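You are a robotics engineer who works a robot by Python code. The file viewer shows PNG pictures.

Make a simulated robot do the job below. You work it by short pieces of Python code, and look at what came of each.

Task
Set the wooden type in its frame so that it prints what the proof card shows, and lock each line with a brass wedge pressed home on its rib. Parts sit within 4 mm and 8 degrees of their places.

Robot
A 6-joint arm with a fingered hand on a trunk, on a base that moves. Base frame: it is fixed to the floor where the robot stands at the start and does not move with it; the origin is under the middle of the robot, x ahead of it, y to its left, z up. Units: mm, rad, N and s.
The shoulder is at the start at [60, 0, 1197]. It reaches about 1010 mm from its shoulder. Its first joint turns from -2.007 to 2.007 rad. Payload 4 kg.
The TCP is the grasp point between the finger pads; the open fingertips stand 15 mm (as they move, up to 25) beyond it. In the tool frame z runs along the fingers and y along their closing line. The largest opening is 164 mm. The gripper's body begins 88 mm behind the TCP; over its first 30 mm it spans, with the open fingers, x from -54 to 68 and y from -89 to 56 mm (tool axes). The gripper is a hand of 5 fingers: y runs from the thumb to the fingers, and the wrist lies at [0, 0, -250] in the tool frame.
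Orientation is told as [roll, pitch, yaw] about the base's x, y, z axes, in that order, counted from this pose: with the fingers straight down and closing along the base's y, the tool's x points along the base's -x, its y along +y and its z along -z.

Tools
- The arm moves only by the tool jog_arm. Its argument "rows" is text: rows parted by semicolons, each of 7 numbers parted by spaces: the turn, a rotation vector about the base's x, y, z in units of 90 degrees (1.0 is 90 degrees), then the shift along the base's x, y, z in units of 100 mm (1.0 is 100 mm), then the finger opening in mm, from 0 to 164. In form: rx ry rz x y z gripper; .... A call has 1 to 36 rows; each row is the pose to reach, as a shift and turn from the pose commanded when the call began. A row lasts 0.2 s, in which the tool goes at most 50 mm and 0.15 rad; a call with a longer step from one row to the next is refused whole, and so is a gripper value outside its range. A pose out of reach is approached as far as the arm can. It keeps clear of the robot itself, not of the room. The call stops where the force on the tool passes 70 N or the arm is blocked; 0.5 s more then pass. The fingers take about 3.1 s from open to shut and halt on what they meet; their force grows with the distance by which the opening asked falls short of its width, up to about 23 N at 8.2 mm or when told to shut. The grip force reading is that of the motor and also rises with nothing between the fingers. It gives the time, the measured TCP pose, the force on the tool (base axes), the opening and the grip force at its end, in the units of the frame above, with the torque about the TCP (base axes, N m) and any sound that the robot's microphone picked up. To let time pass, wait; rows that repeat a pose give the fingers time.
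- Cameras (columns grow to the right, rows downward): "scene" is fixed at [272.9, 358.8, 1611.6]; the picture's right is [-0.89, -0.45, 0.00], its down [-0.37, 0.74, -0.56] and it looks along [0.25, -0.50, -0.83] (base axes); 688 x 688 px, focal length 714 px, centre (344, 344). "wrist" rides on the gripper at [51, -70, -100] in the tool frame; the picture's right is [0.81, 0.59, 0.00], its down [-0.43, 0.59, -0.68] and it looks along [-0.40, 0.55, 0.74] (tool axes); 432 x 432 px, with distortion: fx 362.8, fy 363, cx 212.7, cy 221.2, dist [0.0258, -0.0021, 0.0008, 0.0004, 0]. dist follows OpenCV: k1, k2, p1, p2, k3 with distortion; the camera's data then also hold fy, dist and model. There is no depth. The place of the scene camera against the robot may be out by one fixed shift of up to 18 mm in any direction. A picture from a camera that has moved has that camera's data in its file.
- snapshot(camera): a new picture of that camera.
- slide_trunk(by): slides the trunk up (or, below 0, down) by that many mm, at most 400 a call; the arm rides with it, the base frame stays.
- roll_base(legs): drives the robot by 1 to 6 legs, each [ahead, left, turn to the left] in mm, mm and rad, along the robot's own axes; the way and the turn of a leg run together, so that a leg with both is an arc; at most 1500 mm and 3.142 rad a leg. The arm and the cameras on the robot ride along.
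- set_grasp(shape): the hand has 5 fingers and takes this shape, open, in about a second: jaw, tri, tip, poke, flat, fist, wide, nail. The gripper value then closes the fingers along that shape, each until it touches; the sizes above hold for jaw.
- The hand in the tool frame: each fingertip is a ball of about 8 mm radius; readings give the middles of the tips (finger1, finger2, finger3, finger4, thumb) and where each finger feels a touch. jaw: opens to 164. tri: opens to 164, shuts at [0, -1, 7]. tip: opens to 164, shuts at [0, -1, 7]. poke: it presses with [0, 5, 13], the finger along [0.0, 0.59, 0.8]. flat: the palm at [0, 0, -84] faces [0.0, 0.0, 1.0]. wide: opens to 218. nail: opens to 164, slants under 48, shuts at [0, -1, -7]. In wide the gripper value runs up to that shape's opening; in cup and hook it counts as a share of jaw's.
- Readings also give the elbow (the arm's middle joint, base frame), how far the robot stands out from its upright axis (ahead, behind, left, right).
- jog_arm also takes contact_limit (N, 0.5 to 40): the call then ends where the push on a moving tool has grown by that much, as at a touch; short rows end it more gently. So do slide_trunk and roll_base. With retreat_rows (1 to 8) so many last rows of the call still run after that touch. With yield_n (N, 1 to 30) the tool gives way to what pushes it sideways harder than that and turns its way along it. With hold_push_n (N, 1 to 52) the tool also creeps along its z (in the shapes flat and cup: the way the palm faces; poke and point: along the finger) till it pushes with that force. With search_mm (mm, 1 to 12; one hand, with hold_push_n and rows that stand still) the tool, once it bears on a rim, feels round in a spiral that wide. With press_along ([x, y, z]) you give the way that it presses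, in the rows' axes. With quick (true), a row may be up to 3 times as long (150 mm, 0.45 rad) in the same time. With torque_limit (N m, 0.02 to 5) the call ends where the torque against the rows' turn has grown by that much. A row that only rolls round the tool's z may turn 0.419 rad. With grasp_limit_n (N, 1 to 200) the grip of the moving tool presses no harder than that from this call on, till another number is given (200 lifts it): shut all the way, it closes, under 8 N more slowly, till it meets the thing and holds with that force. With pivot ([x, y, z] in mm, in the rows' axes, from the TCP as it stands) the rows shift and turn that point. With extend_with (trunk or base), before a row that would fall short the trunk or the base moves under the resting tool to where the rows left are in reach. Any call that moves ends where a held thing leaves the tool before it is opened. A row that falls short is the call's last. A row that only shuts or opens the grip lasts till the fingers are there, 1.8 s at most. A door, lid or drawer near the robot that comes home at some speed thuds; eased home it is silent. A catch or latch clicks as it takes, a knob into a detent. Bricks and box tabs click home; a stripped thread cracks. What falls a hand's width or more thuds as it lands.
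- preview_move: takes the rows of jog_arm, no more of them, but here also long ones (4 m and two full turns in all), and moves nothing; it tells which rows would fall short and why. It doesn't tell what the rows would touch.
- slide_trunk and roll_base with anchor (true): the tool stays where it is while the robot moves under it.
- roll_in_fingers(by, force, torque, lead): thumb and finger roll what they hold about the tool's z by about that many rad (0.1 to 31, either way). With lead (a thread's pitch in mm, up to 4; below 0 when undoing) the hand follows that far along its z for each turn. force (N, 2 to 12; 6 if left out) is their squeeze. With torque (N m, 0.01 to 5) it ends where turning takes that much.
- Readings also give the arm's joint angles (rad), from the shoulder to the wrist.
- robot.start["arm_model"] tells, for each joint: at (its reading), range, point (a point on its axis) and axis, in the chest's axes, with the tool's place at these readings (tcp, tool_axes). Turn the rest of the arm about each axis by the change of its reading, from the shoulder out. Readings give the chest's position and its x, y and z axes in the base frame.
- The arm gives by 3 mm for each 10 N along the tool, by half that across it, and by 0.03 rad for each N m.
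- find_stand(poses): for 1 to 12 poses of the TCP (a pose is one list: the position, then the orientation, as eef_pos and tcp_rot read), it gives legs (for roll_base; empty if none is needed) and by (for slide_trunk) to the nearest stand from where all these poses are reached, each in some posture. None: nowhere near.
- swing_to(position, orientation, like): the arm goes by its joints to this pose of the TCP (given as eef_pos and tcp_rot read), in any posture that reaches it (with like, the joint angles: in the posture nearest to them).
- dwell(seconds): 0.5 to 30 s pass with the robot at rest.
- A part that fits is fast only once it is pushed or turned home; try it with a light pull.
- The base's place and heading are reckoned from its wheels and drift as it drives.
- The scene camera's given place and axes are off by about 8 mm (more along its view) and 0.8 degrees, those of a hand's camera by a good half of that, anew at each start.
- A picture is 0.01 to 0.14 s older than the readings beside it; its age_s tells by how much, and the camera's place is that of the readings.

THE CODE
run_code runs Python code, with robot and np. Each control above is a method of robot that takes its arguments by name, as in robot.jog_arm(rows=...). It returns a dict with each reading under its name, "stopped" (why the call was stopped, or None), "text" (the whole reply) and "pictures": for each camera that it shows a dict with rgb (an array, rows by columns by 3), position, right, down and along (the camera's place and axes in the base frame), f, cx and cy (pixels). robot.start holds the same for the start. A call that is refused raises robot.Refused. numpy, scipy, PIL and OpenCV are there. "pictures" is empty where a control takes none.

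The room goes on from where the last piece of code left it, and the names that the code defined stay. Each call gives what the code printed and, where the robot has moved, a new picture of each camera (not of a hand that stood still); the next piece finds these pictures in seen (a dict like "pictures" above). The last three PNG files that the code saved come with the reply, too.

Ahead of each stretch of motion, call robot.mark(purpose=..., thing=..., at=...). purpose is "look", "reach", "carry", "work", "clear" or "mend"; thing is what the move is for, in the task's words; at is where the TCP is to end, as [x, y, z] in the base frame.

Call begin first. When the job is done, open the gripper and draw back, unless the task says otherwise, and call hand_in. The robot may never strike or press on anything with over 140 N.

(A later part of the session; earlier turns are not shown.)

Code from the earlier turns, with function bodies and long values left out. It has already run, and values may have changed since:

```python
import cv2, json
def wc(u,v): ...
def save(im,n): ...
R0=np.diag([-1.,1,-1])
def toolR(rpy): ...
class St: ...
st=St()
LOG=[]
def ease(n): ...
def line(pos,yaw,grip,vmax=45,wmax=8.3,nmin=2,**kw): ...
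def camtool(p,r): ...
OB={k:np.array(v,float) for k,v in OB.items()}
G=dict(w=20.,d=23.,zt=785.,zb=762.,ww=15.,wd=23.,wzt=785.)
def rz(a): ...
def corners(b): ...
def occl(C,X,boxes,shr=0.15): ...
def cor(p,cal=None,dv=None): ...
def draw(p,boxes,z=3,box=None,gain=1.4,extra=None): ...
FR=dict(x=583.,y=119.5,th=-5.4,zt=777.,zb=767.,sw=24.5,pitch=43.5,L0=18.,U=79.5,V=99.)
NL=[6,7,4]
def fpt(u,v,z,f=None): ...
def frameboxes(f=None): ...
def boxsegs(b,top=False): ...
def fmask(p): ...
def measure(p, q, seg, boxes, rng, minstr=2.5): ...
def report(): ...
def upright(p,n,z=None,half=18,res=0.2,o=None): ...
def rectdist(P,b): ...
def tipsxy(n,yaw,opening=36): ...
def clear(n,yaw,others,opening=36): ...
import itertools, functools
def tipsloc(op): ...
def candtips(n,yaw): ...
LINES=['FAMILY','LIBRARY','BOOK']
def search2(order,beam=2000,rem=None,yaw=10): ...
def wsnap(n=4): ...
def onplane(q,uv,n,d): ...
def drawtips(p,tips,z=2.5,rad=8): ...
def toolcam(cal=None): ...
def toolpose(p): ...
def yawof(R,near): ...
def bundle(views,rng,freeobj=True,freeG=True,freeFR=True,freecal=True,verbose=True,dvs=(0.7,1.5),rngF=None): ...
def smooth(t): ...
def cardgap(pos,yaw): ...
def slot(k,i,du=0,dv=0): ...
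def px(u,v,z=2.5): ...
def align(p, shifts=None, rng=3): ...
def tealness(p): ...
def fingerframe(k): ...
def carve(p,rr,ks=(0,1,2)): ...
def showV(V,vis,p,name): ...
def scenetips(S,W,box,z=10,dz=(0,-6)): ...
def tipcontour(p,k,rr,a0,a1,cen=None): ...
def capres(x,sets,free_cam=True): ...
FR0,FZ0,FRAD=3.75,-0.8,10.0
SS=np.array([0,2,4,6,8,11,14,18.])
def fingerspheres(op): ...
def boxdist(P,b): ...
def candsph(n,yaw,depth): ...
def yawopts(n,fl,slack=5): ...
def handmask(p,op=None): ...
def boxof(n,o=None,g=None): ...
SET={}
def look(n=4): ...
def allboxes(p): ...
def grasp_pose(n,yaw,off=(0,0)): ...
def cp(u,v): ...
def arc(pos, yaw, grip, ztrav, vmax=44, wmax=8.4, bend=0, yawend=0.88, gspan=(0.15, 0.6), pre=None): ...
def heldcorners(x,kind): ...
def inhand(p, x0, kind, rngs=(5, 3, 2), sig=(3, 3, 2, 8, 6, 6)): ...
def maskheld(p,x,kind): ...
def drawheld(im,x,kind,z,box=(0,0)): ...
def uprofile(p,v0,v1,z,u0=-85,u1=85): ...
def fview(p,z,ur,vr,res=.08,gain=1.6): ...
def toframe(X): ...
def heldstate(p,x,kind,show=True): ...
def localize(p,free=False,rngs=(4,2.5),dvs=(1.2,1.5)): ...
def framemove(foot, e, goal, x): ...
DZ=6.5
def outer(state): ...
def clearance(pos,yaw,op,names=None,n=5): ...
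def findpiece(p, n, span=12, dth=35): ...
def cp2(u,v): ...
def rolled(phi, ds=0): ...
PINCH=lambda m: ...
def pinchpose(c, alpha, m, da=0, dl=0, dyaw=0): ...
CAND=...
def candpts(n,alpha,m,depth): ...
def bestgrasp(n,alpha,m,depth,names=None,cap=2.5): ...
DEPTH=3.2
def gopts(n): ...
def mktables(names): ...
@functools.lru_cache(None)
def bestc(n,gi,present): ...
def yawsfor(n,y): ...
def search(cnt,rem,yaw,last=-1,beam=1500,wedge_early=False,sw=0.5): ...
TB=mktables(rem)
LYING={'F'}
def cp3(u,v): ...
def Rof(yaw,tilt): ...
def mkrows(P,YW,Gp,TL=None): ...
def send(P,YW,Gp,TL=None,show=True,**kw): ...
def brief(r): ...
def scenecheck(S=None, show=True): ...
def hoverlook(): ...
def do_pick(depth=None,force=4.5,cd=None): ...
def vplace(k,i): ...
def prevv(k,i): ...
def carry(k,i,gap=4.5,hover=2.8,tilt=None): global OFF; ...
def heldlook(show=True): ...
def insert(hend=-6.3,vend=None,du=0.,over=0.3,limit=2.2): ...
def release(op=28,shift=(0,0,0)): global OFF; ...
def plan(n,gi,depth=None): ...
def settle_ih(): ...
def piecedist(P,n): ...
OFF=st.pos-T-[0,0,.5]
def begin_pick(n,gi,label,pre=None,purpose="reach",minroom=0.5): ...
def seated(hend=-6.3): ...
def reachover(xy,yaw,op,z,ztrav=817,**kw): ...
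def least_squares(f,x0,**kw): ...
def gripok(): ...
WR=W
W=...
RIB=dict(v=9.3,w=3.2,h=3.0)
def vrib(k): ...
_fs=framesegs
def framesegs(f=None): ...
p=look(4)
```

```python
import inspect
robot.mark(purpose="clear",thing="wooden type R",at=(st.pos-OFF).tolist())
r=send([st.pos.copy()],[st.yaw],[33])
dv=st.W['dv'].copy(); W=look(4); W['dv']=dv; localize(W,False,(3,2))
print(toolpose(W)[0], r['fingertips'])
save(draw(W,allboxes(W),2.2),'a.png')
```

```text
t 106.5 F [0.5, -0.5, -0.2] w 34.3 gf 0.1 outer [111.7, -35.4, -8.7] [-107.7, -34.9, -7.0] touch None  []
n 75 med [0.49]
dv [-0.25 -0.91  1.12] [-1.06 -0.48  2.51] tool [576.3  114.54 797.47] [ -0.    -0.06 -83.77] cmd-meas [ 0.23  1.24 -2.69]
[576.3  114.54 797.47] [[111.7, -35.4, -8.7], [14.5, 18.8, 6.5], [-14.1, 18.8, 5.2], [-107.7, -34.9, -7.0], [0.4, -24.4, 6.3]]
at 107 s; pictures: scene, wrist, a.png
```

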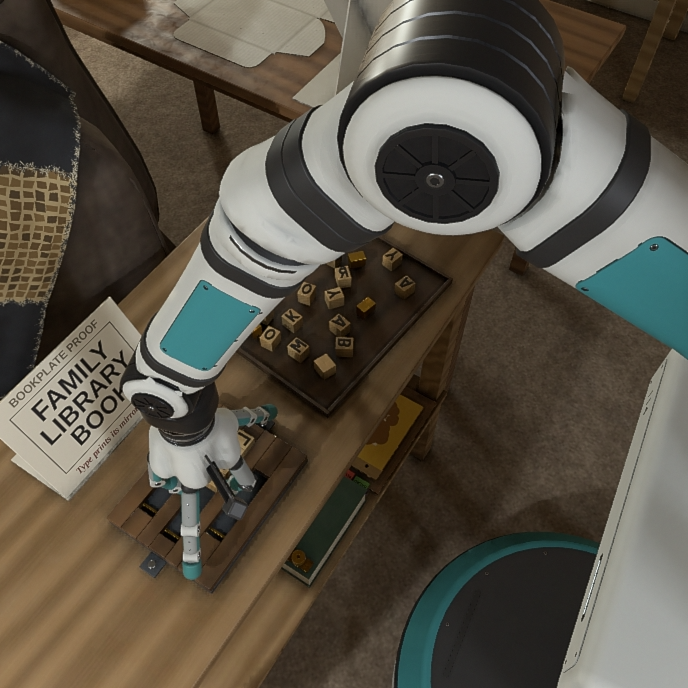

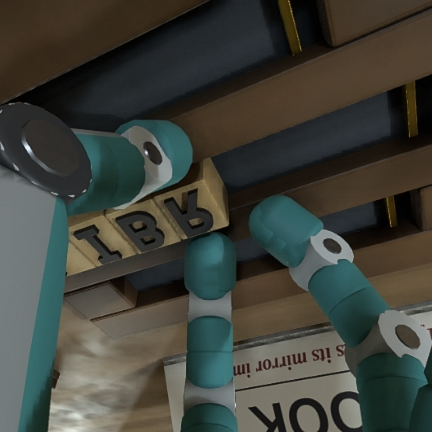

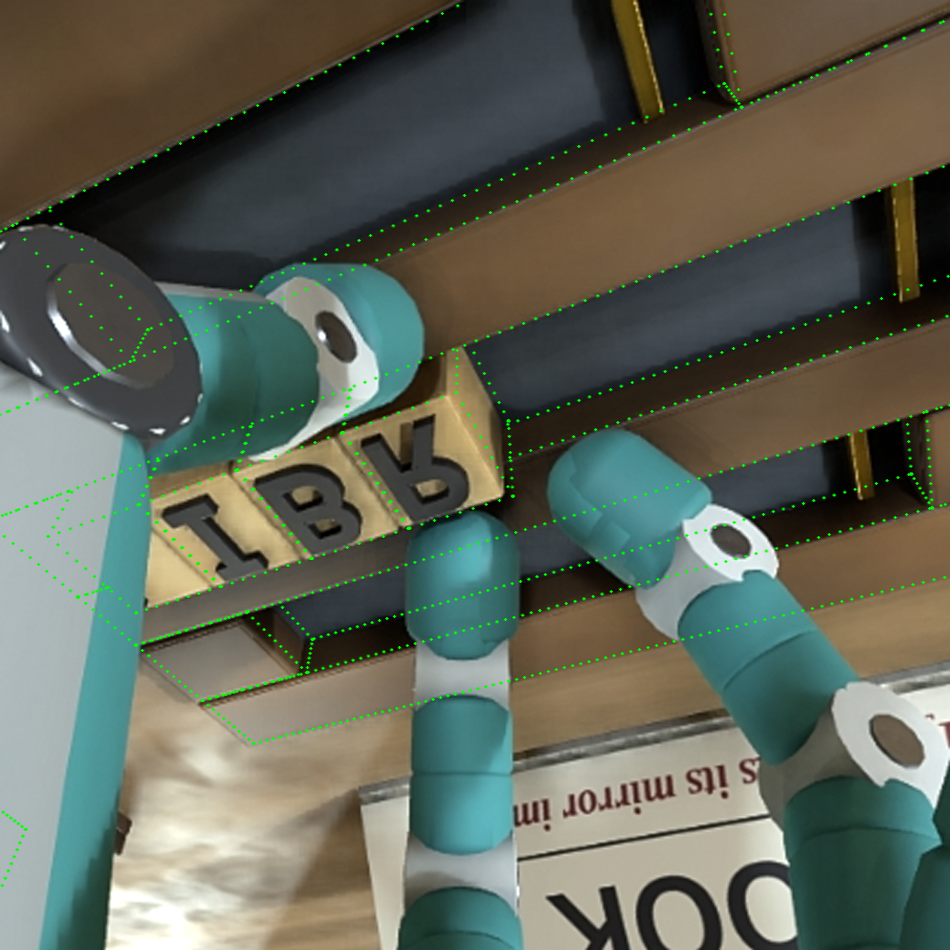

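```python
st.W=W; OFF=st.pos-toolpose(W)[0]
print(FR,G,FRAD,FR0,FZ0,SS,st.IH)
S=scenecheck()
```

```text
{'x': 577.6021426227378, 'y': 117.79820281096868, 'th': -5.868757557708088, 'zt': 786.499149041938, 'zb': 776.799149041938, 'sw': 25.2, 'pitch': 44.0, 'L0': 19.0, 'U': 79.3, 'V': 99.49584696868234} {'w': 19.76831106442026, 'd': 23.792606844889846, 'zt': 794.307125619004, 'zb': 773.5347741427494, 'ww': 16.230678943663662, 'wd': 24.19380187165188, 'wzt': 794.0019645936778} 10.0 3.75 -0.8 [ 0.  2.  4.  6.  8. 11. 14. 18.] [-8.03 -0.35 -3.72 77.23  0.73  0.86]
weak in scene: {'W1': np.int64(2), 'I1': np.int64(2), 'L1': np.int64(0), 'B1': np.int64(3), 'R2': np.int64(3), 'L2': np.int64(3), 'I2': np.int64(1)}
at 107 s; pictures: none, as the robot has not moved
```

```python
def tiltvec(m,a): return -a*np.array([-.309,.951,0]) if m>0 else a*np.array([.309,.951,0])
def placepose(k,v,m,a,h,depth=DEPTH,kind='A'):
    x=np.r_[PINCH(m)[:2],-depth+FZ0,(72 if m>0 else 108),0,0]
    yp=FR['th']-x[3]+(0 if m>0 else 180); c,Rb,_=heldcorners(x,kind); tl=tiltvec(m,a); R=Rof(yp,tl)
    return fpt((1-k)*44,v,FR['zt']+h)-R@c[4:].mean(0),R
def setbox(k,i):
    c=fpt((1-k)*44,vplace(k,i),0); return [(c[0],c[1],FR['th'],G['d'],G['w'],FR['zb'],FR['zb']+20.8),(c[0],c[1],FR['th'],18,14,FR['zb'],FR['zb']+23.8)]
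def placeclear(k,i,m,a,h,cnt,op=24,kind='A'):
    v=vplace(k,i) if kind!='W' else vrib(k)
    T,R=placepose(k,v,m,a,h,kind=kind); bx=[b for kk in range(3) for ii in range(min(cnt[kk],NL[kk])) for b in setbox(kk,ii)]
    P=fingerspheres(op).reshape(-1,3)@R.T+T; O0=outer(0)@R.T+T; O1=outer(1)@R.T+T
    f=lambda P,B,r=FRAD: round(float(min(boxdist(P,b).min() for b in B)-r),1) if B else 99
    nb=[b for kk in range(3) if kk!=k for ii in range(min(cnt[kk],NL[kk])) for b in setbox(kk,ii)]
    tb=[(FR['x'],FR['y'],0,600,600,700,769.5)]
    return dict(pinch_nb=f(P,nb),pinch_fr=f(P,frameboxes()),o1=f(O1,bx),o1fr=f(O1,frameboxes()+tb),o0=f(O0,bx),o0fr=f(O0,frameboxes()+tb))
for i in (3,4,5,6):
  for m in (1,-1):
    for a,h in ((0,-6.3),(0,-4),(3,-5.3),(5,-4.8)):
        print(i,m,a,h,placeclear(1,i,m,a,h,[0,i,0]))
print(DZ)
```

```text
3 1 0 -6.3 {'pinch_nb': 99, 'pinch_fr': 1.3, 'o1': 17.2, 'o1fr': 7.3, 'o0': 35.2, 'o0fr': 17.8}
3 1 0 -4 {'pinch_nb': 99, 'pinch_fr': 3.6, 'o1': 17.8, 'o1fr': 9.6, 'o0': 36.1, 'o0fr': 20.1}
3 1 3 -5.3 {'pinch_nb': 99, 'pinch_fr': 0.9, 'o1': 17.9, 'o1fr': 3.6, 'o0': 36.4, 'o0fr': 13.5}
3 1 5 -4.8 {'pinch_nb': 99, 'pinch_fr': 0.5, 'o1': 18.9, 'o1fr': 1.0, 'o0': 37.5, 'o0fr': 10.4}
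3 -1 0 -6.3 {'pinch_nb': 99, 'pinch_fr': 1.3, 'o1': 17.2, 'o1fr': 7.3, 'o0': 35.2, 'o0fr': 17.8}
3 -1 0 -4 {'pinch_nb': 99, 'pinch_fr': 3.6, 'o1': 17.8, 'o1fr': 9.6, 'o0': 36.1, 'o0fr': 20.1}
3 -1 3 -5.3 {'pinch_nb': 99, 'pinch_fr': 0.9, 'o1': 17.9, 'o1fr': 3.6, 'o0': 36.4, 'o0fr': 13.5}
3 -1 5 -4.8 {'pinch_nb': 99, 'pinch_fr': 0.5, 'o1': 18.9, 'o1fr': 1.0, 'o0': 37.5, 'o0fr': 10.4}
4 1 0 -6.3 {'pinch_nb': 99, 'pinch_fr': 1.3, 'o1': -1.1, 'o1fr': 7.3, 'o0': 17.6, 'o0fr': 17.8}
4 1 0 -4 {'pinch_nb': 99, 'pinch_fr': 3.6, 'o1': 0.7, 'o1fr': 9.6, 'o0': 19.0, 'o0fr': 20.1}
4 1 3 -5.3 {'pinch_nb': 99, 'pinch_fr': 0.9, 'o1': 2.2, 'o1fr': 3.6, 'o0': 20.7, 'o0fr': 17.0}
4 1 5 -4.8 {'pinch_nb': 99, 'pinch_fr': 0.5, 'o1': 4.7, 'o1fr': 1.0, 'o0': 22.8, 'o0fr': 14.9}
4 -1 0 -6.3 {'pinch_nb': 99, 'pinch_fr': 1.3, 'o1': -1.1, 'o1fr': 7.3, 'o0': 17.6, 'o0fr': 17.8}
4 -1 0 -4 {'pinch_nb': 99, 'pinch_fr': 3.6, 'o1': 0.7, 'o1fr': 9.6, 'o0': 19.0, 'o0fr': 20.1}
4 -1 3 -5.3 {'pinch_nb': 99, 'pinch_fr': 0.9, 'o1': 2.2, 'o1fr': 3.6, 'o0': 20.7, 'o0fr': 17.0}
4 -1 5 -4.8 {'pinch_nb': 99, 'pinch_fr': 0.5, 'o1': 4.7, 'o1fr': 1.0, 'o0': 22.8, 'o0fr': 14.9}
5 1 0 -6.3 {'pinch_nb': 99, 'pinch_fr': 1.3, 'o1': -6.8, 'o1fr': 10.9, 'o0': 4.5, 'o0fr': 17.8}
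5 1 0 -4 {'pinch_nb': 99, 'pinch_fr': 3.6, 'o1': -4.5, 'o1fr': 12.9, 'o0': 6.7, 'o0fr': 20.1}
5 1 3 -5.3 {'pinch_nb': 99, 'pinch_fr': 0.9, 'o1': -0.8, 'o1fr': 14.4, 'o0': 10.7, 'o0fr': 24.6}
5 1 5 -4.8 {'pinch_nb': 99, 'pinch_fr': 0.5, 'o1': 3.0, 'o1fr': 13.6, 'o0': 14.8, 'o0fr': 27.4}
5 -1 0 -6.3 {'pinch_nb': 99, 'pinch_fr': 1.3, 'o1': -6.8, 'o1fr': 10.9, 'o0': 4.5, 'o0fr': 17.8}
5 -1 0 -4 {'pinch_nb': 99, 'pinch_fr': 3.6, 'o1': -4.5, 'o1fr': 12.9, 'o0': 6.7, 'o0fr': 20.1}
5 -1 3 -5.3 {'pinch_nb': 99, 'pinch_fr': 0.9, 'o1': -0.8, 'o1fr': 14.4, 'o0': 10.7, 'o0fr': 24.6}
5 -1 5 -4.8 {'pinch_nb': 99, 'pinch_fr': 0.5, 'o1': 3.0, 'o1fr': 13.6, 'o0': 14.8, 'o0fr': 27.4}
6 1 0 -6.3 {'pinch_nb': 99, 'pinch_fr': 1.3, 'o1': -6.8, 'o1fr': 10.9, 'o0': 3.7, 'o0fr': 20.2}
6 1 0 -4 {'pinch_nb': 99, 'pinch_fr': 3.6, 'o1': -4.5, 'o1fr': 12.9, 'o0': 6.0, 'o0fr': 22.3}
6 1 3 -5.3 {'pinch_nb': 99, 'pinch_fr': 0.9, 'o1': -0.8, 'o1fr': 16.1, 'o0': 10.7, 'o0fr': 26.5}
6 1 5 -4.8 {'pinch_nb': 99, 'pinch_fr': 0.5, 'o1': 3.0, 'o1fr': 18.0, 'o0': 14.8, 'o0fr': 27.4}
6 -1 0 -6.3 {'pinch_nb': 99, 'pinch_fr': 1.3, 'o1': -6.8, 'o1fr': 10.9, 'o0': 3.7, 'o0fr': 20.2}
6 -1 0 -4 {'pinch_nb': 99, 'pinch_fr': 3.6, 'o1': -4.5, 'o1fr': 12.9, 'o0': 6.0, 'o0fr': 22.3}
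6 -1 3 -5.3 {'pinch_nb': 99, 'pinch_fr': 0.9, 'o1': -0.8, 'o1fr': 16.1, 'o0': 10.7, 'o0fr': 26.5}
6 -1 5 -4.8 {'pinch_nb': 99, 'pinch_fr': 0.5, 'o1': 3.0, 'o1fr': 18.0, 'o0': 14.8, 'o0fr': 27.4}
6.5
at 107 s; pictures: none, as the robot has not moved
```

```python
for k in (0,2):
  for m in (1,-1):
    for h in (-6.3,-5,-4,-3,-2):
        print(k,m,h,[placeclear(k,2,m,0,h,[2 if k==0 else 0,7,2 if k==2 else 0],op=op)['pinch_nb'] for op in (22,24,26,28,30)])
print([ (r['t'],r['width'],r['fingertips'][1:3],r['fingertips'][4]) for r in LOG[-5:]])
```

```text
0 1 -6.3 [-2.4, -3.1, -3.7, -4.5, -5.2]
0 1 -5 [-1.5, -2.3, -3.0, -3.6, -4.4]
0 1 -4 [-0.9, -1.6, -2.3, -3.1, -3.8]
0 1 -3 [-0.3, -1.0, -1.7, -2.5, -3.2]
0 1 -2 [0.4, -0.4, -1.1, -1.8, -2.6]
0 -1 -6.3 [-1.1, -1.9, -2.6, -3.2, -4.0]
0 -1 -5 [-0.4, -1.0, -1.7, -2.5, -3.2]
0 -1 -4 [0.3, -0.4, -1.1, -1.8, -2.6]
0 -1 -3 [0.9, 0.2, -0.5, -1.2, -2.0]
0 -1 -2 [1.5, 0.9, 0.1, -0.6, -1.3]
2 1 -6.3 [-1.1, -1.9, -2.6, -3.2, -4.0]
2 1 -5 [-0.4, -1.0, -1.7, -2.5, -3.2]
2 1 -4 [0.3, -0.4, -1.1, -1.8, -2.6]
2 1 -3 [0.9, 0.2, -0.5, -1.2, -2.0]
2 1 -2 [1.5, 0.9, 0.1, -0.6, -1.3]
2 -1 -6.3 [-2.4, -3.1, -3.7, -4.5, -5.2]
2 -1 -5 [-1.5, -2.3, -3.0, -3.6, -4.4]
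2 -1 -4 [-0.9, -1.6, -2.3, -3.1, -3.8]
2 -1 -3 [-0.3, -1.0, -1.7, -2.5, -3.2]
2 -1 -2 [0.4, -0.4, -1.1, -1.8, -2.6]
[(98.0, 27.2, [[11.8, 15.6, 5.4], [-10.8, 15.9, 5.7]], [0.1, -19.1, 4.9]), (102.9, 27.3, [[9.6, 14.5, 4.8], [-10.8, 15.9, 5.7]], [0.1, -19.1, 4.9]), (105.0, 25.7, [[9.6, 14.5, 4.8], [-9.7, 16.7, 6.4]], [-0.7, -18.8, 5.9]), (105.6, 27.0, [[9.9, 14.9, 5.6], [-10.8, 18.0, 6.0]], [0.5, -19.0, 6.0]), (106.5, 34.3, [[14.5, 18.8, 6.5], [-14.1, 18.8, 5.2]], [0.4, -24.4, 6.3])]
at 107 s; pictures: none, as the robot has not moved
```

```python
def tilt2(m,a,b,rel=None):
    yp=FR['th']-(rel if rel is not None else (72 if m>0 else 108))+(0 if m>0 else 180)
    return Rof(yp,np.zeros(3)).T@(rz(FR['th'])@np.array([-a,b,0.]))
def placepose(k,v,m,a,b,h,depth=DEPTH,kind='A'):
    x=np.r_[-m*7.,-1,-depth+FZ0,(72 if m>0 else 108),0,0]
    yp=FR['th']-x[3]+(0 if m>0 else 180); c,Rb,_=heldcorners(x,kind); R=Rof(yp,tilt2(m,a,b))
    return fpt((1-k)*44,v,FR['zt']+h)-R@c[4:].mean(0),R
def linebox(k,c):
    out=[]
    n=min(c,NL[k])
    if n:
        v0,v1=vplace(k,0),vplace(k,n-1); p=fpt((1-k)*44,(v0+v1)/2,0)
        out+=[(p[0],p[1],FR['th'],G['d'],v1-v0+20,FR['zb'],FR['zb']+20.8),(p[0],p[1],FR['th'],18,v1-v0+14,FR['zb'],FR['zb']+23.8)]
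    if c>NL[k]:
        p=fpt((1-k)*44,vrib(k),0); out.append((p[0],p[1],FR['th'],G['wd'],G['ww'],FR['zb'],FR['zb']+21))
    return out
FB=frameboxes(); TABLE=[(FR['x'],FR['y'],0,900,900,700,769.5),(590,-150,0,220,190,700,779.5)]
FS25=fingerspheres(26).reshape(-1,3); OUT1=outer(1)
def placeclear(k,m,a,b,h,cnt):
    i=cnt[k]; kind='W' if i==NL[k] else 'A'; v=vplace(k,i) if kind!='W' else vrib(k)
    T,R=placepose(k,v,m,a,b,h,kind=kind); P=FS25@R.T+T; O1=OUT1@R.T+T
    bx=[x for kk in range(3) for x in linebox(kk,cnt[kk])]; nb=[x for kk in range(3) if kk!=k for x in linebox(kk,cnt[kk])]
    f=lambda P,B: round(float(min(boxdist(P,b).min() for b in B)-FRAD),1) if B else 99
    return f(P,nb),f(P,FB),f(O1,bx),f(O1,FB+TABLE)
@functools.lru_cache(None)
def bestplace(k,m,cnt):
    best=None
    for a in (0,3,5,-3,-5):
        for b in (0,3,-3,5,-5):
            for h in (-6.3,-5,-4,-3):
                base=.06*abs(a)+.06*abs(b)+.15*(h+6.3)
                if best and base>=best[0]: continue
                c=placeclear(k,m,a,b,h,cnt)
                pen=base+.6*max(0,.3-c[0])**2+.3*max(0,.3-c[0])+max(0,.8-c[1])+.25*max(0,2-c[2])+.25*max(0,1.5-c[3])
                if best is None or pen<best[0]: best=(pen,(a,b,h),c)
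    return best
print(tiltvec(1,5),tilt2(1,5,0),tiltvec(-1,5),tilt2(-1,5,0))
import time; t0=time.time()
for k,cnt in ((1,(0,4,0)),(1,(0,5,0)),(1,(0,6,0)),(1,(6,5,4)),(0,(0,7,0)),(0,(0,4,0)),(0,(2,7,0)),(0,(5,7,0)),(2,(0,7,0)),(2,(0,7,3)),(0,(6,7,4)),(1,(6,7,4)),(2,(6,7,4)),(0,(6,8,4)),(1,(7,7,4))):
    for m in (1,-1): print(k,cnt,m,bestplace(k,m,cnt))
print(time.time()-t0)
```

```text
[ 1.54 -4.75 -0.  ] [ 1.55 -4.76  0.  ] [1.54 4.75 0.  ] [1.55 4.76 0.  ]
1 (0, 4, 0) 1 (0.5, (3, 0, -5), (99, 1.1, 1.5, 3.9))
1 (0, 4, 0) -1 (0.5, (3, 0, -5), (99, 1.1, 1.5, 3.9))
1 (0, 5, 0) 1 (0.645, (5, 0, -4), (99, 1.2, 3.7, 15.1))
1 (0, 5, 0) -1 (0.645, (5, 0, -4), (99, 1.2, 3.7, 15.1))
1 (0, 6, 0) 1 (0.645, (5, 0, -4), (99, 1.2, 3.7, 18.7))
1 (0, 6, 0) -1 (0.645, (5, 0, -4), (99, 1.2, 3.7, 18.7))
1 (6, 5, 4) 1 (4.2509999999999994, (5, 3, -3), (-1.8, 1.4, 4.7, 17.4))
1 (6, 5, 4) -1 (4.2509999999999994, (5, -3, -3), (-1.8, 1.4, 4.7, 17.4))
0 (0, 7, 0) 1 (0.789, (0, 5, -4), (0.0, 1.6, 2.2, 14.8))
0 (0, 7, 0) -1 (0.375, (0, 3, -5), (0.3, 1.3, 72.8, 19.2))
0 (0, 4, 0) 1 (0.789, (0, 5, -4), (0.0, 1.6, 22.7, 14.8))
0 (0, 4, 0) -1 (0.375, (0, 3, -5), (0.3, 1.3, 72.8, 19.2))
0 (2, 7, 0) 1 (0.789, (0, 5, -4), (0.0, 1.6, 6.9, 14.7))
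0 (2, 7, 0) -1 (0.375, (0, 3, -5), (0.3, 1.3, 35.6, 13.8))
0 (5, 7, 0) 1 (1.095, (5, 5, -3), (0.6, 0.9, 4.7, 20.9))
0 (5, 7, 0) -1 (0.6749999999999999, (5, 3, -5), (0.3, 0.8, 2.6, 14.5))
2 (0, 7, 0) 1 (0.375, (0, -3, -5), (0.3, 1.3, 55.4, 21.1))
2 (0, 7, 0) -1 (0.789, (0, -5, -4), (0.0, 1.6, 2.2, 14.8))
2 (0, 7, 3) 1 (0.375, (0, -3, -5), (0.3, 1.3, 16.1, 8.5))
2 (0, 7, 3) -1 (0.789, (0, -5, -4), (0.0, 1.6, 16.4, 9.6))
0 (6, 7, 4) 1 (1.1999999999999997, (3, 5, -3), (0.4, 1.6, 1.1, 17.7))
0 (6, 7, 4) -1 (0.825, (5, 3, -4), (0.7, 1.5, 3.3, 15.2))
1 (6, 7, 4) 1 (0.645, (5, 0, -4), (11.8, 0.8, 3.4, 18.4))
1 (6, 7, 4) -1 (0.645, (5, 0, -4), (11.2, 0.8, 3.4, 18.4))
2 (6, 7, 4) 1 (0.705, (3, -3, -4), (0.7, 2.0, 2.2, 14.1))
2 (6, 7, 4) -1 (0.9749999999999999, (3, -5, -3), (0.4, 1.6, 3.1, 15.2))
0 (6, 8, 4) 1 (1.2359999999999998, (3, 5, -3), (0.2, 1.6, 1.1, 17.7))
0 (6, 8, 4) -1 (0.825, (5, 3, -4), (0.5, 1.5, 3.3, 15.2))
1 (7, 7, 4) 1 (0.825, (5, -3, -4), (0.7, 1.5, 3.3, 15.2))
1 (7, 7, 4) -1 (1.1999999999999997, (3, -5, -3), (0.3, 1.6, 1.1, 17.7))
2.5006356239318848
at 107 s; pictures: none, as the robot has not moved
```

```python
def gopts(n):
    th=OB[n][2]
    if n in LYING: return [(th,-1,0),(th+180,1,0)]
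    out=[(th,1,0),(th+180,-1,180)]
    if n[0] in 'IOW': out+=[(th+180,1,0),(th,-1,180)]
    if n[0] in 'BF': out+=[(th,-1,0)]      # first letter of a line: the spare finger may lie over the end block
    return out
def search2(cnt,rem,yaw,last=-1,beam=3000,sw=0.4,top=3):
    B=[(0,tuple(cnt),frozenset(rem),yaw,last,[])]
    for step in range(len(rem)):
        N={}
        for cost,cnt,rem,yaw,last,seq in B:
            for k in range(3):
                if cnt[k]>len(LINES[k]): continue
                ch=(LINES[k]+'W')[cnt[k]]
                if ch=='W' and any(m[0]!='W' for m in rem): continue
                for n in rem:
                    if n[0]!=ch: continue
                    for gi,(al,m,pt) in enumerate(gopts(n)):
                        pen,c,o0,o1,cd=bestc(n,gi,frozenset(j for j in rem if j in TB[n,gi]))
                        yp=-78 if pt==0 else 66; mp=1 if pt==0 else -1
                        if n in LYING: pl=bestplace(k,1,cnt); yp=-78
                        elif m<0 and pt==0: pl=bestplace(k,1,cnt); yp=-114
                        else: pl=bestplace(k,m,cnt)
                        for y in yawsfor(n,al-(72 if m>0 else 108)+cd[2]):
                            if n in LYING: ym=-18 if m<0 else -162; tr=max(abs(y-yaw),50)+abs(ym-y)+abs(18-ym)+96
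                            else: tr=max(abs(y-yaw),50)+max(abs(yp-y),50)
                            cc=cost+tr/150+pen+(k!=last)*sw+pl[0]
                            c2=list(cnt);c2[k]+=1; key=(tuple(c2),rem-{n},yp,k)
                            if key not in N or N[key][0]>cc: N[key]=(cc,tuple(c2),rem-{n},yp,k,seq+[(n,k,cnt[k],gi,round(y),yp,c,o0,o1,cd,pl[1],pl[2])])
        B=sorted(N.values(),key=lambda a:a[0])[:beam]
    return B[:top]
rem=[n for n in OB if n not in SET]; print(LYING,LINES,rem)
t0=time.time(); TB=mktables(rem); bestc.cache_clear(); print(time.time()-t0)
res=search2((0,4,0),rem,st.yaw,1); print(time.time()-t0)
for b in res[:1]:
    print(round(b[0],1))
    for s in b[5]: print(s)
```

```text
{'F'} ['FAMILY', 'LIBRARY', 'BOOK'] ['W1', 'I1', 'O1', 'K', 'O2', 'L1', 'M', 'Y1', 'R1', 'W2', 'A1', 'W3', 'Y2', 'A2', 'B2', 'F']
11.909724712371826
51.02740287780762
46.7
('A2', 1, 4, 0, -4, -78, 2.3, 9.0, 0.1, (0.0, -1.0, 0.0, 29.0), (3, 0, -5), (99, 1.1, 1.5, 3.9))
('R1', 1, 5, 1, 17, 66, -0.0, 9.0, 9.0, (2.0, 0.0, -4.0, 26.0), (5, 0, -4), (99, 1.2, 3.7, 15.1))
('F', 0, 0, 1, 68, -78, 1.1, 2.6, -7.5, (2.0, 4.0, -12.0, 27.5), (0, 5, -4), (0.0, 1.6, 2.2, 14.8))
('B2', 2, 0, 0, -47, -78, 2.2, 9.0, 0.1, (-1.0, 0.0, 0.0, 31.0), (0, -3, -5), (0.3, 1.3, 55.4, 21.1))
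('A1', 0, 1, 1, -126, 66, 1.9, 9.0, 9.0, (0.0, -1.0, 0.0, 29.0), (0, 3, -5), (0.3, 1.3, 55.3, 21.1))
('M', 0, 2, 1, 51, 66, 1.8, 3.7, -0.4, (3.0, -2.0, -8.0, 33.0), (0, 3, -5), (0.3, 1.3, 35.6, 13.8))
('O2', 2, 1, 2, 22, -78, 1.7, 9.0, 9.0, (0.0, 2.0, 0.0, 29.0), (0, -3, -5), (0.3, 1.3, 39.7, 13.8))
('Y1', 1, 6, 0, -24, -78, 2.3, 9.0, 8.3, (0.0, 0.0, 0.0, 29.0), (5, 0, -4), (50.5, 1.2, 3.7, 18.7))
('I1', 0, 3, 3, -115, 66, 1.5, 9.0, 9.0, (3.0, -3.0, -4.0, 31.0), (0, 3, -5), (0.3, 1.3, 16.1, 8.5))
('O1', 2, 2, 2, 27, -78, 2.1, 9.0, 9.0, (1.0, -3.0, 12.0, 31.0), (0, -3, -5), (0.3, 1.3, 28.4, 8.5))
('K', 2, 3, 0, -266, -78, 2.3, 9.0, 9.0, (0.0, 0.0, 0.0, 29.0), (0, -3, -5), (0.3, 1.3, 16.1, 8.5))
('L1', 0, 4, 1, -119, 66, 2.0, 9.0, 9.0, (3.0, -3.0, -4.0, 33.0), (5, 3, -5), (0.3, 0.8, 3.8, 14.5))
('Y2', 0, 5, 0, 1, -78, 2.3, 9.0, 9.0, (0.0, 0.0, 0.0, 29.0), (5, 5, -3), (0.6, 0.9, 4.7, 20.9))
('W2', 1, 7, 0, -30, -78, 2.1, 9.0, 9.0, (0.0, 0.0, 0.0, 29.0), (5, 0, -4), (11.8, 0.8, 3.4, 18.4))
('W1', 2, 4, 0, -90, -78, 2.1, 9.0, 9.0, (0.0, 0.0, 0.0, 29.0), (3, -3, -4), (0.7, 2.0, 2.2, 14.1))
('W3', 0, 6, 1, -38, 66, 2.1, 9.0, 9.0, (0.0, 0.0, 0.0, 29.0), (5, 3, -4), (0.5, 1.5, 3.3, 15.2))
at 107 s; pictures: none, as the robot has not moved
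```

```python
W=begin_pick('A2',0,'wooden type A')
save(np.hstack([upright(W,'A2')]),'b.png')
```

```text
A2 plan (array([ 0., -2.,  0., 31.]), np.float64(3.2), np.float64(17.9), np.float64(0.9)) yaw -4
rows 15 card 103
t 110.6 F [0.7, -0.1, 0.5] w 31.2 gf 0.1 outer [112.6, -36.7, -11.0] [-112.7, -37.3, -11.2] touch None  []
n 133 med [0.27]
dv [-0.06 -0.5   1.57] [-0.33 -0.    0.15] tool [ 484.75 -279.44  810.39] [-0.01 -0.04 -3.96] cmd-meas [ 0.93 -0.43 -2.27]
A2 shift [ 0.13 -0.3  -0.76]
at 111 s; pictures: scene, wrist, a.png, b.png
```

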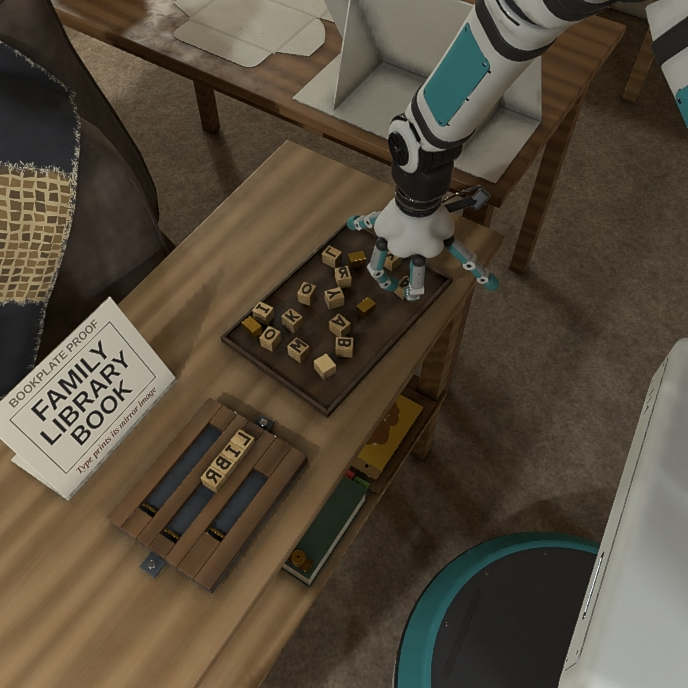

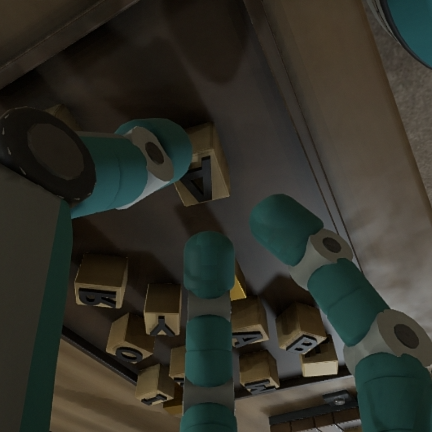

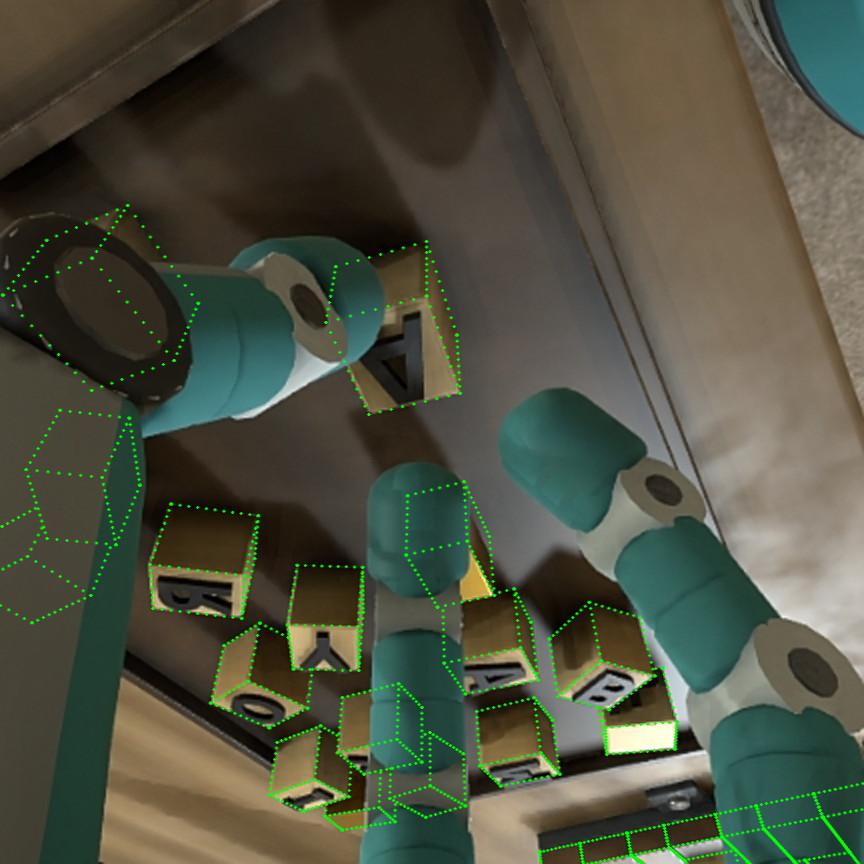

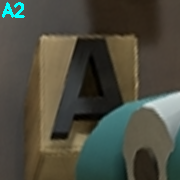

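```python
def counts(): return tuple(sum(1 for n in SET if SET[n][0]==k) for k in range(3))
def go_carry(k,i,**kw):
    j=st.job; m=j['m']; mp=1 if j['pt']==0 else -1
    pl=bestplace(k,mp,counts()); a,b,h=pl[1]; j['abh']=(a,b,h); print('place',pl)
    yp=FR['th']-st.IH[3]%180+j['pt']
    tl=Rof(yp,np.zeros(3)).T@(rz(FR['th'])@np.array([-a,b,0.]))
    return carry(k,i,tilt=tl,hover=2.8+.2*max(abs(a),abs(b)),**kw)
W=do_pick()
if W is not None and gripok():
    settle_ih(); W=go_carry(1,4)
```

```text
descend (np.float64(0.0), np.float64(0.0), 0) room 3.3
t 112.0 F [-0.2, -0.4, -0.6] w 31.2 gf 0.1 outer [112.6, -36.7, -11.0] [-112.7, -37.3, -11.2] touch None  []
t 113.1 F [0.0, 0.5, -0.3] w 21.9 gf 4.6 outer [105.6, -34.4, -4.2] [-105.8, -34.4, -3.4] touch [None, [0.9, 10.9, 5.7], [-9.7, 11.3, 6.9], None, [-2.6, -12.1, 6.7]]  []
inhand [-5.2   0.11 -4.11 72.74  1.38  1.75] n 23 med 0.21
expected [-5.6 -1.  -4.  72.   0.   0. ]
n 98 med [0.27]
dv [-0.73 -0.35  0.11] [-0.98 -0.83 -0.77] tool [ 484.14 -280.09  790.08] [ 0.09  0.04 -4.37] cmd-meas [ 0.45 -0.76 -2.06]
place (0.5, (3, 0, -5), (99, 1.1, 1.5, 3.9))
rows 20 card 103
t 118.2 F [-0.8, 0.2, 0.4] w 21.8 gf 4.2 outer [102.5, -33.2, -1.8] [-95.4, -31.9, 2.1] touch [None, None, [-10.4, 9.6, 7.0], None, [-2.4, -12.1, 7.2]]  []
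inhand [-5.22 -0.13 -4.28 72.73  0.46  0.69] n 20 med 0.17
n 61 med [0.35]
dv [-0.93 -0.14  0.45] [ 0.15  1.2  -0.48] tool [578.03 136.7  805.98] [ -0.99  -2.81 -78.65] cmd-meas [ 0.51  1.2  -1.87]
foot u,v,h [-0.37 13.13  3.26] top [-0.08 14.04 24.01] turn [-2.52  0.8  -0.12]
at 118 s; pictures: scene, wrist, a.png
```

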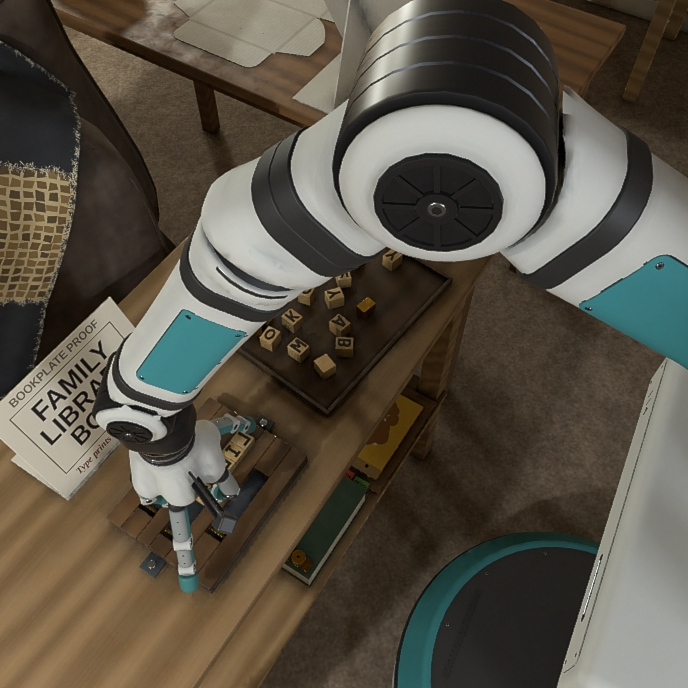

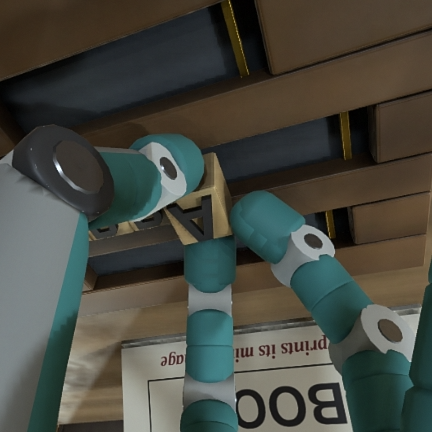

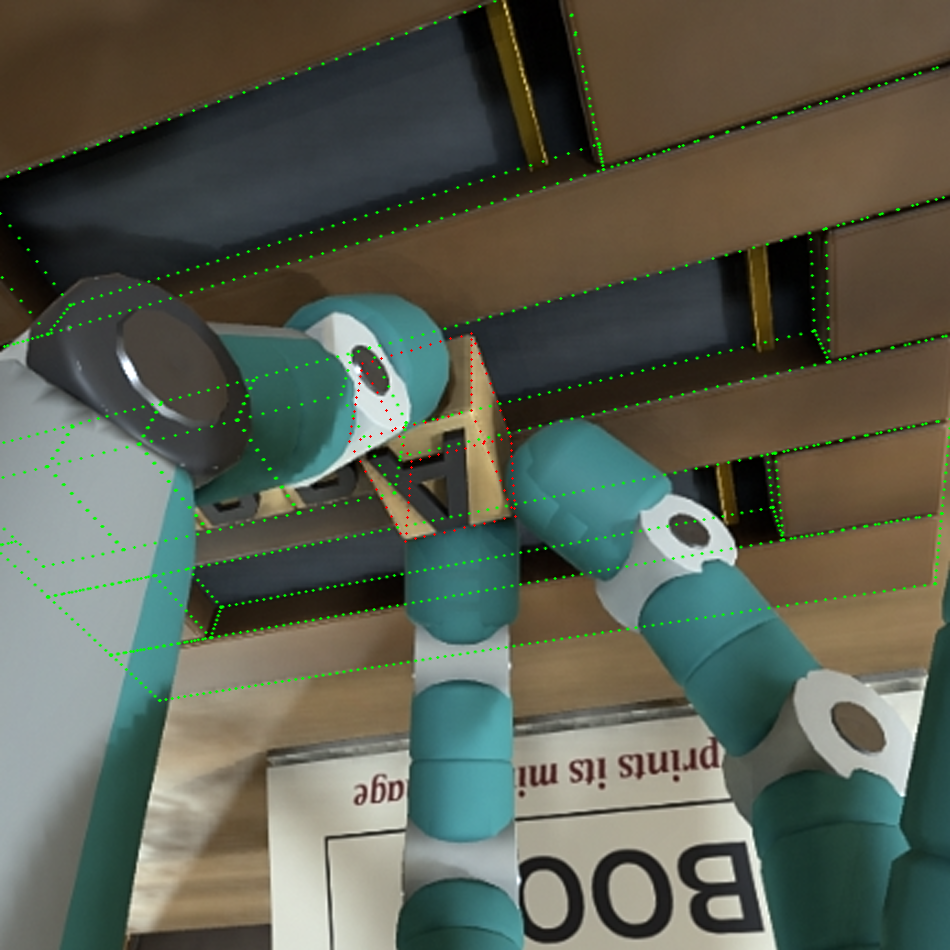

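```python
def seated():
    k=st.job['k']; a,b,h=st.job['abh']
    return abs(st.foot[0]-(1-k)*44)<1.3 and st.foot[2]<h+1.5 and abs(st.e[0]+a)<5 and abs(st.e[1]-b)<5 and abs(st.e[2])<5
def go_insert(over=.7,**kw):
    a,b,h=st.job['abh']; return insert(hend=h,over=over,**kw)
W=go_insert()
if seated(): W=release(31)
```

```text
t 120.1 F [0.1, -0.4, -0.6] w 21.8 gf 4.7 outer [102.5, -33.2, -1.8] [-95.4, -31.9, 2.1] touch [None, None, [-9.9, 10.3, 7.1], None, [-2.0, -11.9, 6.7]]  []
rows 8
inhand [-5.17 -0.31 -4.34 72.5   0.81  1.19] n 20 med 0.15
n 59 med [0.39]
dv [-0.08 -0.53  0.84] [ 0.54  1.11 -0.65] tool [578.5  134.03 797.7 ] [ -0.87  -2.79 -78.62] cmd-meas [ 0.05  0.52 -1.85]
foot u,v,h [ 0.04 10.66 -4.97] top [ 0.47 11.43 15.78] turn [-2.11  1.18 -0.33]
t 121.6 F [-0.5, 0.9, 0.4] w 31.1 gf 0.1 outer [108.4, -35.0, -6.2] [-109.3, -34.8, -7.7] touch None  []
n 79 med [0.46]
dv [ 0.16 -0.49  0.64] [ 0.75  0.91 -0.05] tool [578.63 134.22 797.6 ] [ -0.89  -2.83 -78.6 ] cmd-meas [-0.08  0.33 -1.75]
A2 set at u,v [-0.39 10.43] wanted 0 10.5 turn 0.3
at 122 s; pictures: scene, wrist, a.png, c.png
```

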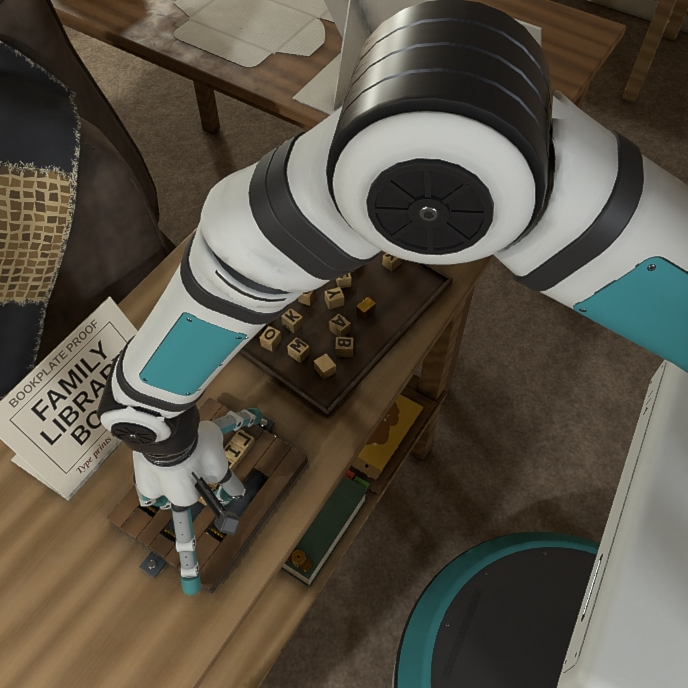

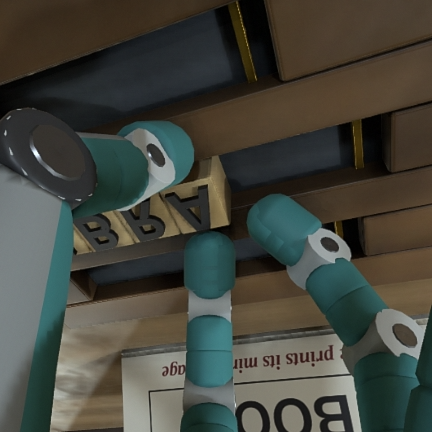

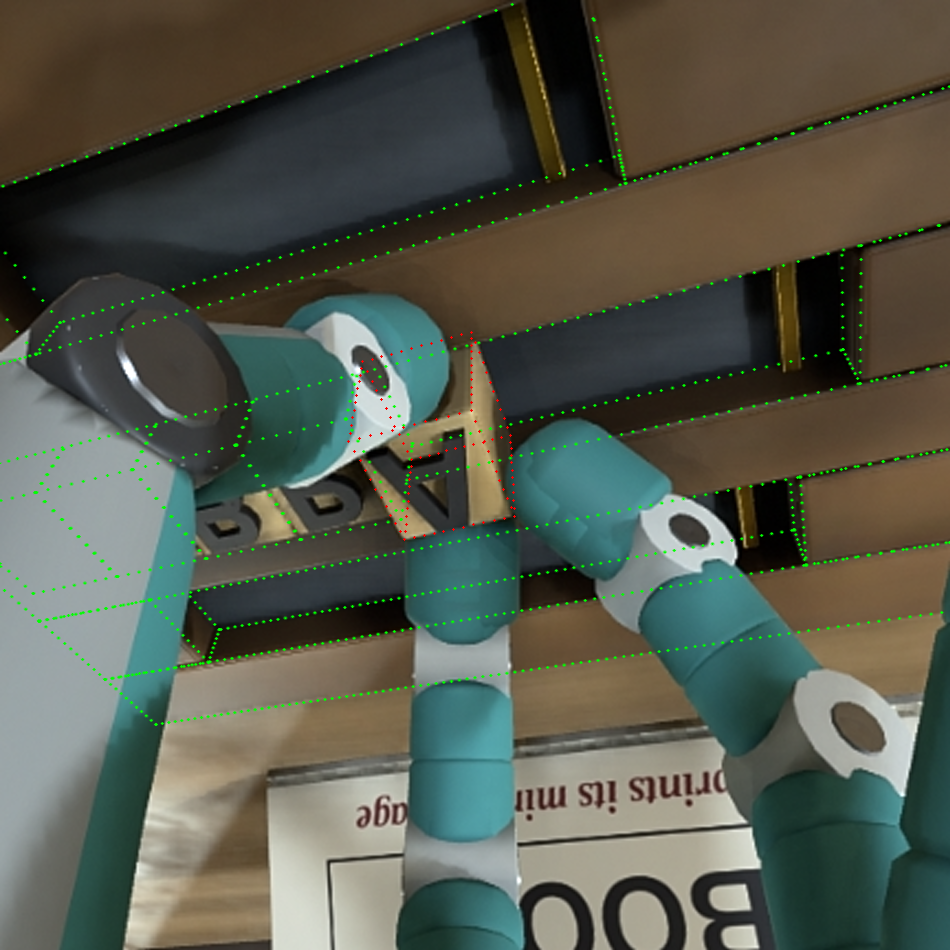

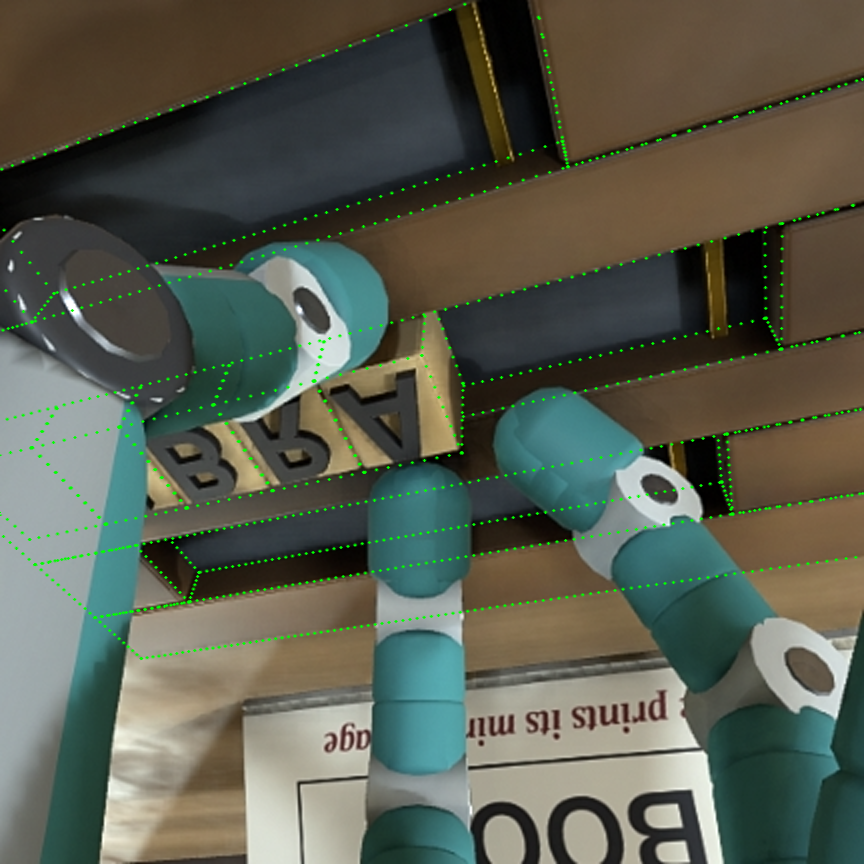

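```python
for gi in (0,1): plan('R1',gi)
for gi in (0,1): plan('F',gi)
print(CAND.min(0),CAND.max(0),len(CAND))
def topmap(names,hands=[],c=(570,-210),half=140,s=3.2):
    im=np.full((int(2*half*s),)*2+(3,),40,np.uint8); px=lambda p:(int((c[1]-p[1]+half)*s),int((c[0]-p[0]+half)*s))
    for n in names:
        cs=corners(boxof(n))[:4]; cv2.polylines(im,[cv2.convexHull(np.array([px(p) for p in corners(boxof(n))]))],True,(230,200,120),2); cv2.putText(im,n,px(OB[n][:2]+[-3,6]),0,.6,(255,255,255),2)
        cv2.line(im,px(OB[n][:2]),px(OB[n][:2]+12*rz(OB[n][2])[:2,0]),(255,80,80),1)
    for pos,yaw,op in hands:
        Rt=(rz(yaw)@R0).T
        for P in fingerspheres(op)[:,[0,3]].reshape(-1,3)@Rt+pos: cv2.circle(im,px(P),int(9.5*s),(0,220,220),1)
        for P in np.r_[outer(0)[::2],outer(1)[::2]]@Rt+pos: cv2.circle(im,px(P),int(9.5*s),(0,160,255),1)
    return im
hs=[]
for n,gi in (('R1',1),('F',1)):
    al,m,pt=gopts(n)[gi]; cd=bestgrasp(n,al,m,DEPTH)[0]; xy,yaw=pinchpose(OB[n],al,m,*cd[:3]); hs.append((np.r_[xy,790],yaw,cd[3]))
save(topmap([n for n in OB if n not in SET],hs,half=150),'a.png')
```

```text
R1 0 (array([-1. ,  0. , -4. , 27.5]), np.float64(0.0), np.float64(2.1), np.float64(-9.7)) [-127.] ([(0.0, 'L1'), (0.3, 'W2'), (0.4, 'R1')], [(2.1, 'K'), (12.8, 'I1')], [(-9.7, 'K'), (11.6, 'Y2')])
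R1 1 (array([ 2.,  0., -4., 26.]), np.float64(-0.0), np.float64(23.4), np.float64(11.2)) [17.] ([(-0.0, 'L1'), (0.2, 'R1'), (0.4, 'W2')], [(23.4, 'Y2'), (68.9, 'W2')], [(11.2, 'Y2'), (52.6, 'L1')])
F 0 (array([-3. , -3. , 12. , 27.5]), np.float64(-2.7), np.float64(23.4), np.float64(37.4)) [-124.] ([(-2.6, 'B2'), (-2.4, 'F'), (-1.8, 'M')], [(23.7, 'L2'), (43.1, 'I2')], [(37.4, 'L2'), (54.8, 'B2')])
F 1 (array([  2. ,   4. , -12. ,  27.5]), np.float64(1.1), np.float64(2.6), np.float64(-7.5)) [68.] ([(1.1, 'F'), (1.6, 'M'), (11.8, 'B2')], [(3.6, 'W3'), (36.7, 'Y1')], [(-6.6, 'W3'), (25.7, 'A1')])
[ -4.  -3. -12.  26.] [ 4.  4. 12. 33.] 2520
at 122 s; pictures: a.png
```

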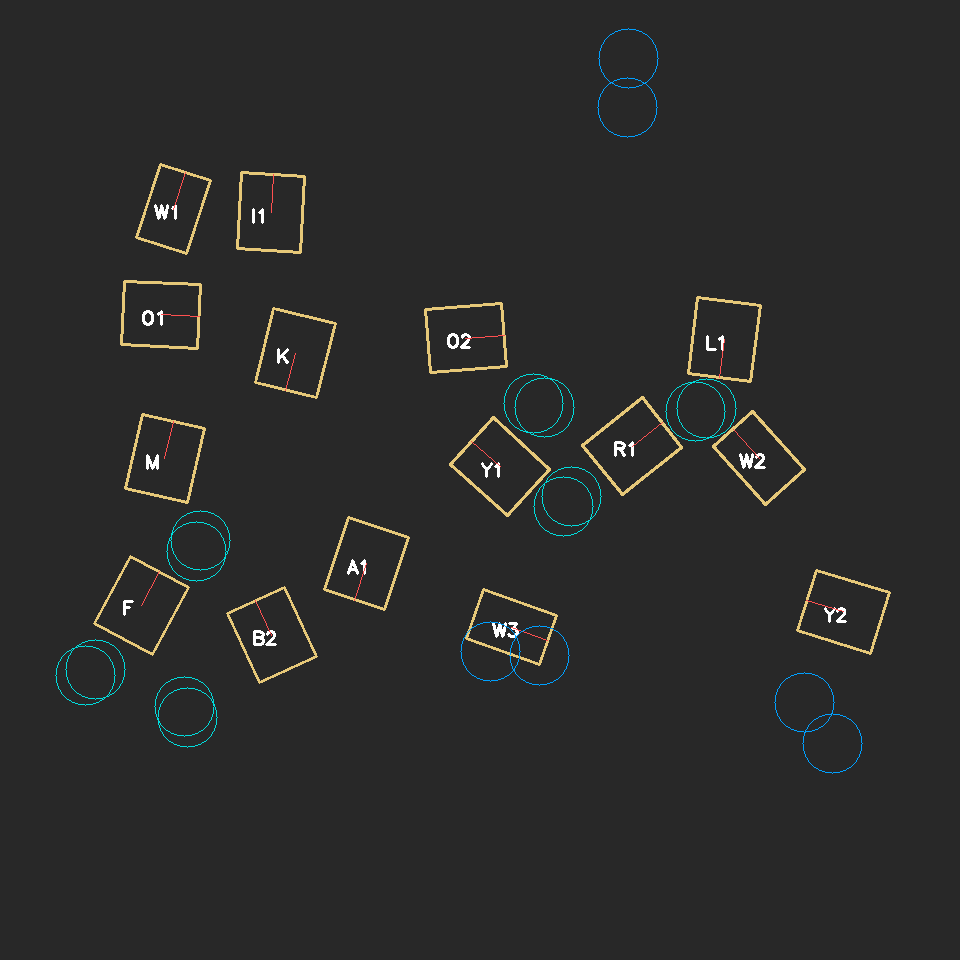

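```python
W=begin_pick('R1',1,'wooden type R',minroom=-.5)
near=['L1','W2','Y1']; old={k:OB[k].copy() for k in near}
save(np.hstack([upright(W,'R1')]),'b.png')
```

```text
R1 plan (array([ 2.,  0., -4., 26.]), np.float64(-0.0), np.float64(23.4), np.float64(11.2)) yaw 17
rows 17 card 74
t 126.1 F [0.1, 0.5, 0.0] w 26.2 gf 0.0 outer [109.2, -35.4, -6.8] [-113.4, -35.8, -11.4] touch None  []
n 132 med [0.4]
dv [-0.28  0.59  0.4 ] [ 1.41 -0.69  1.49] tool [ 584.44 -252.58  812.59] [ 0.03 -0.06 16.95] cmd-meas [-0.1  -0.54 -3.56]
R1 shift [ 0.11 -0.12  0.13]
at 126 s; pictures: scene, wrist, a.png, b.png
```

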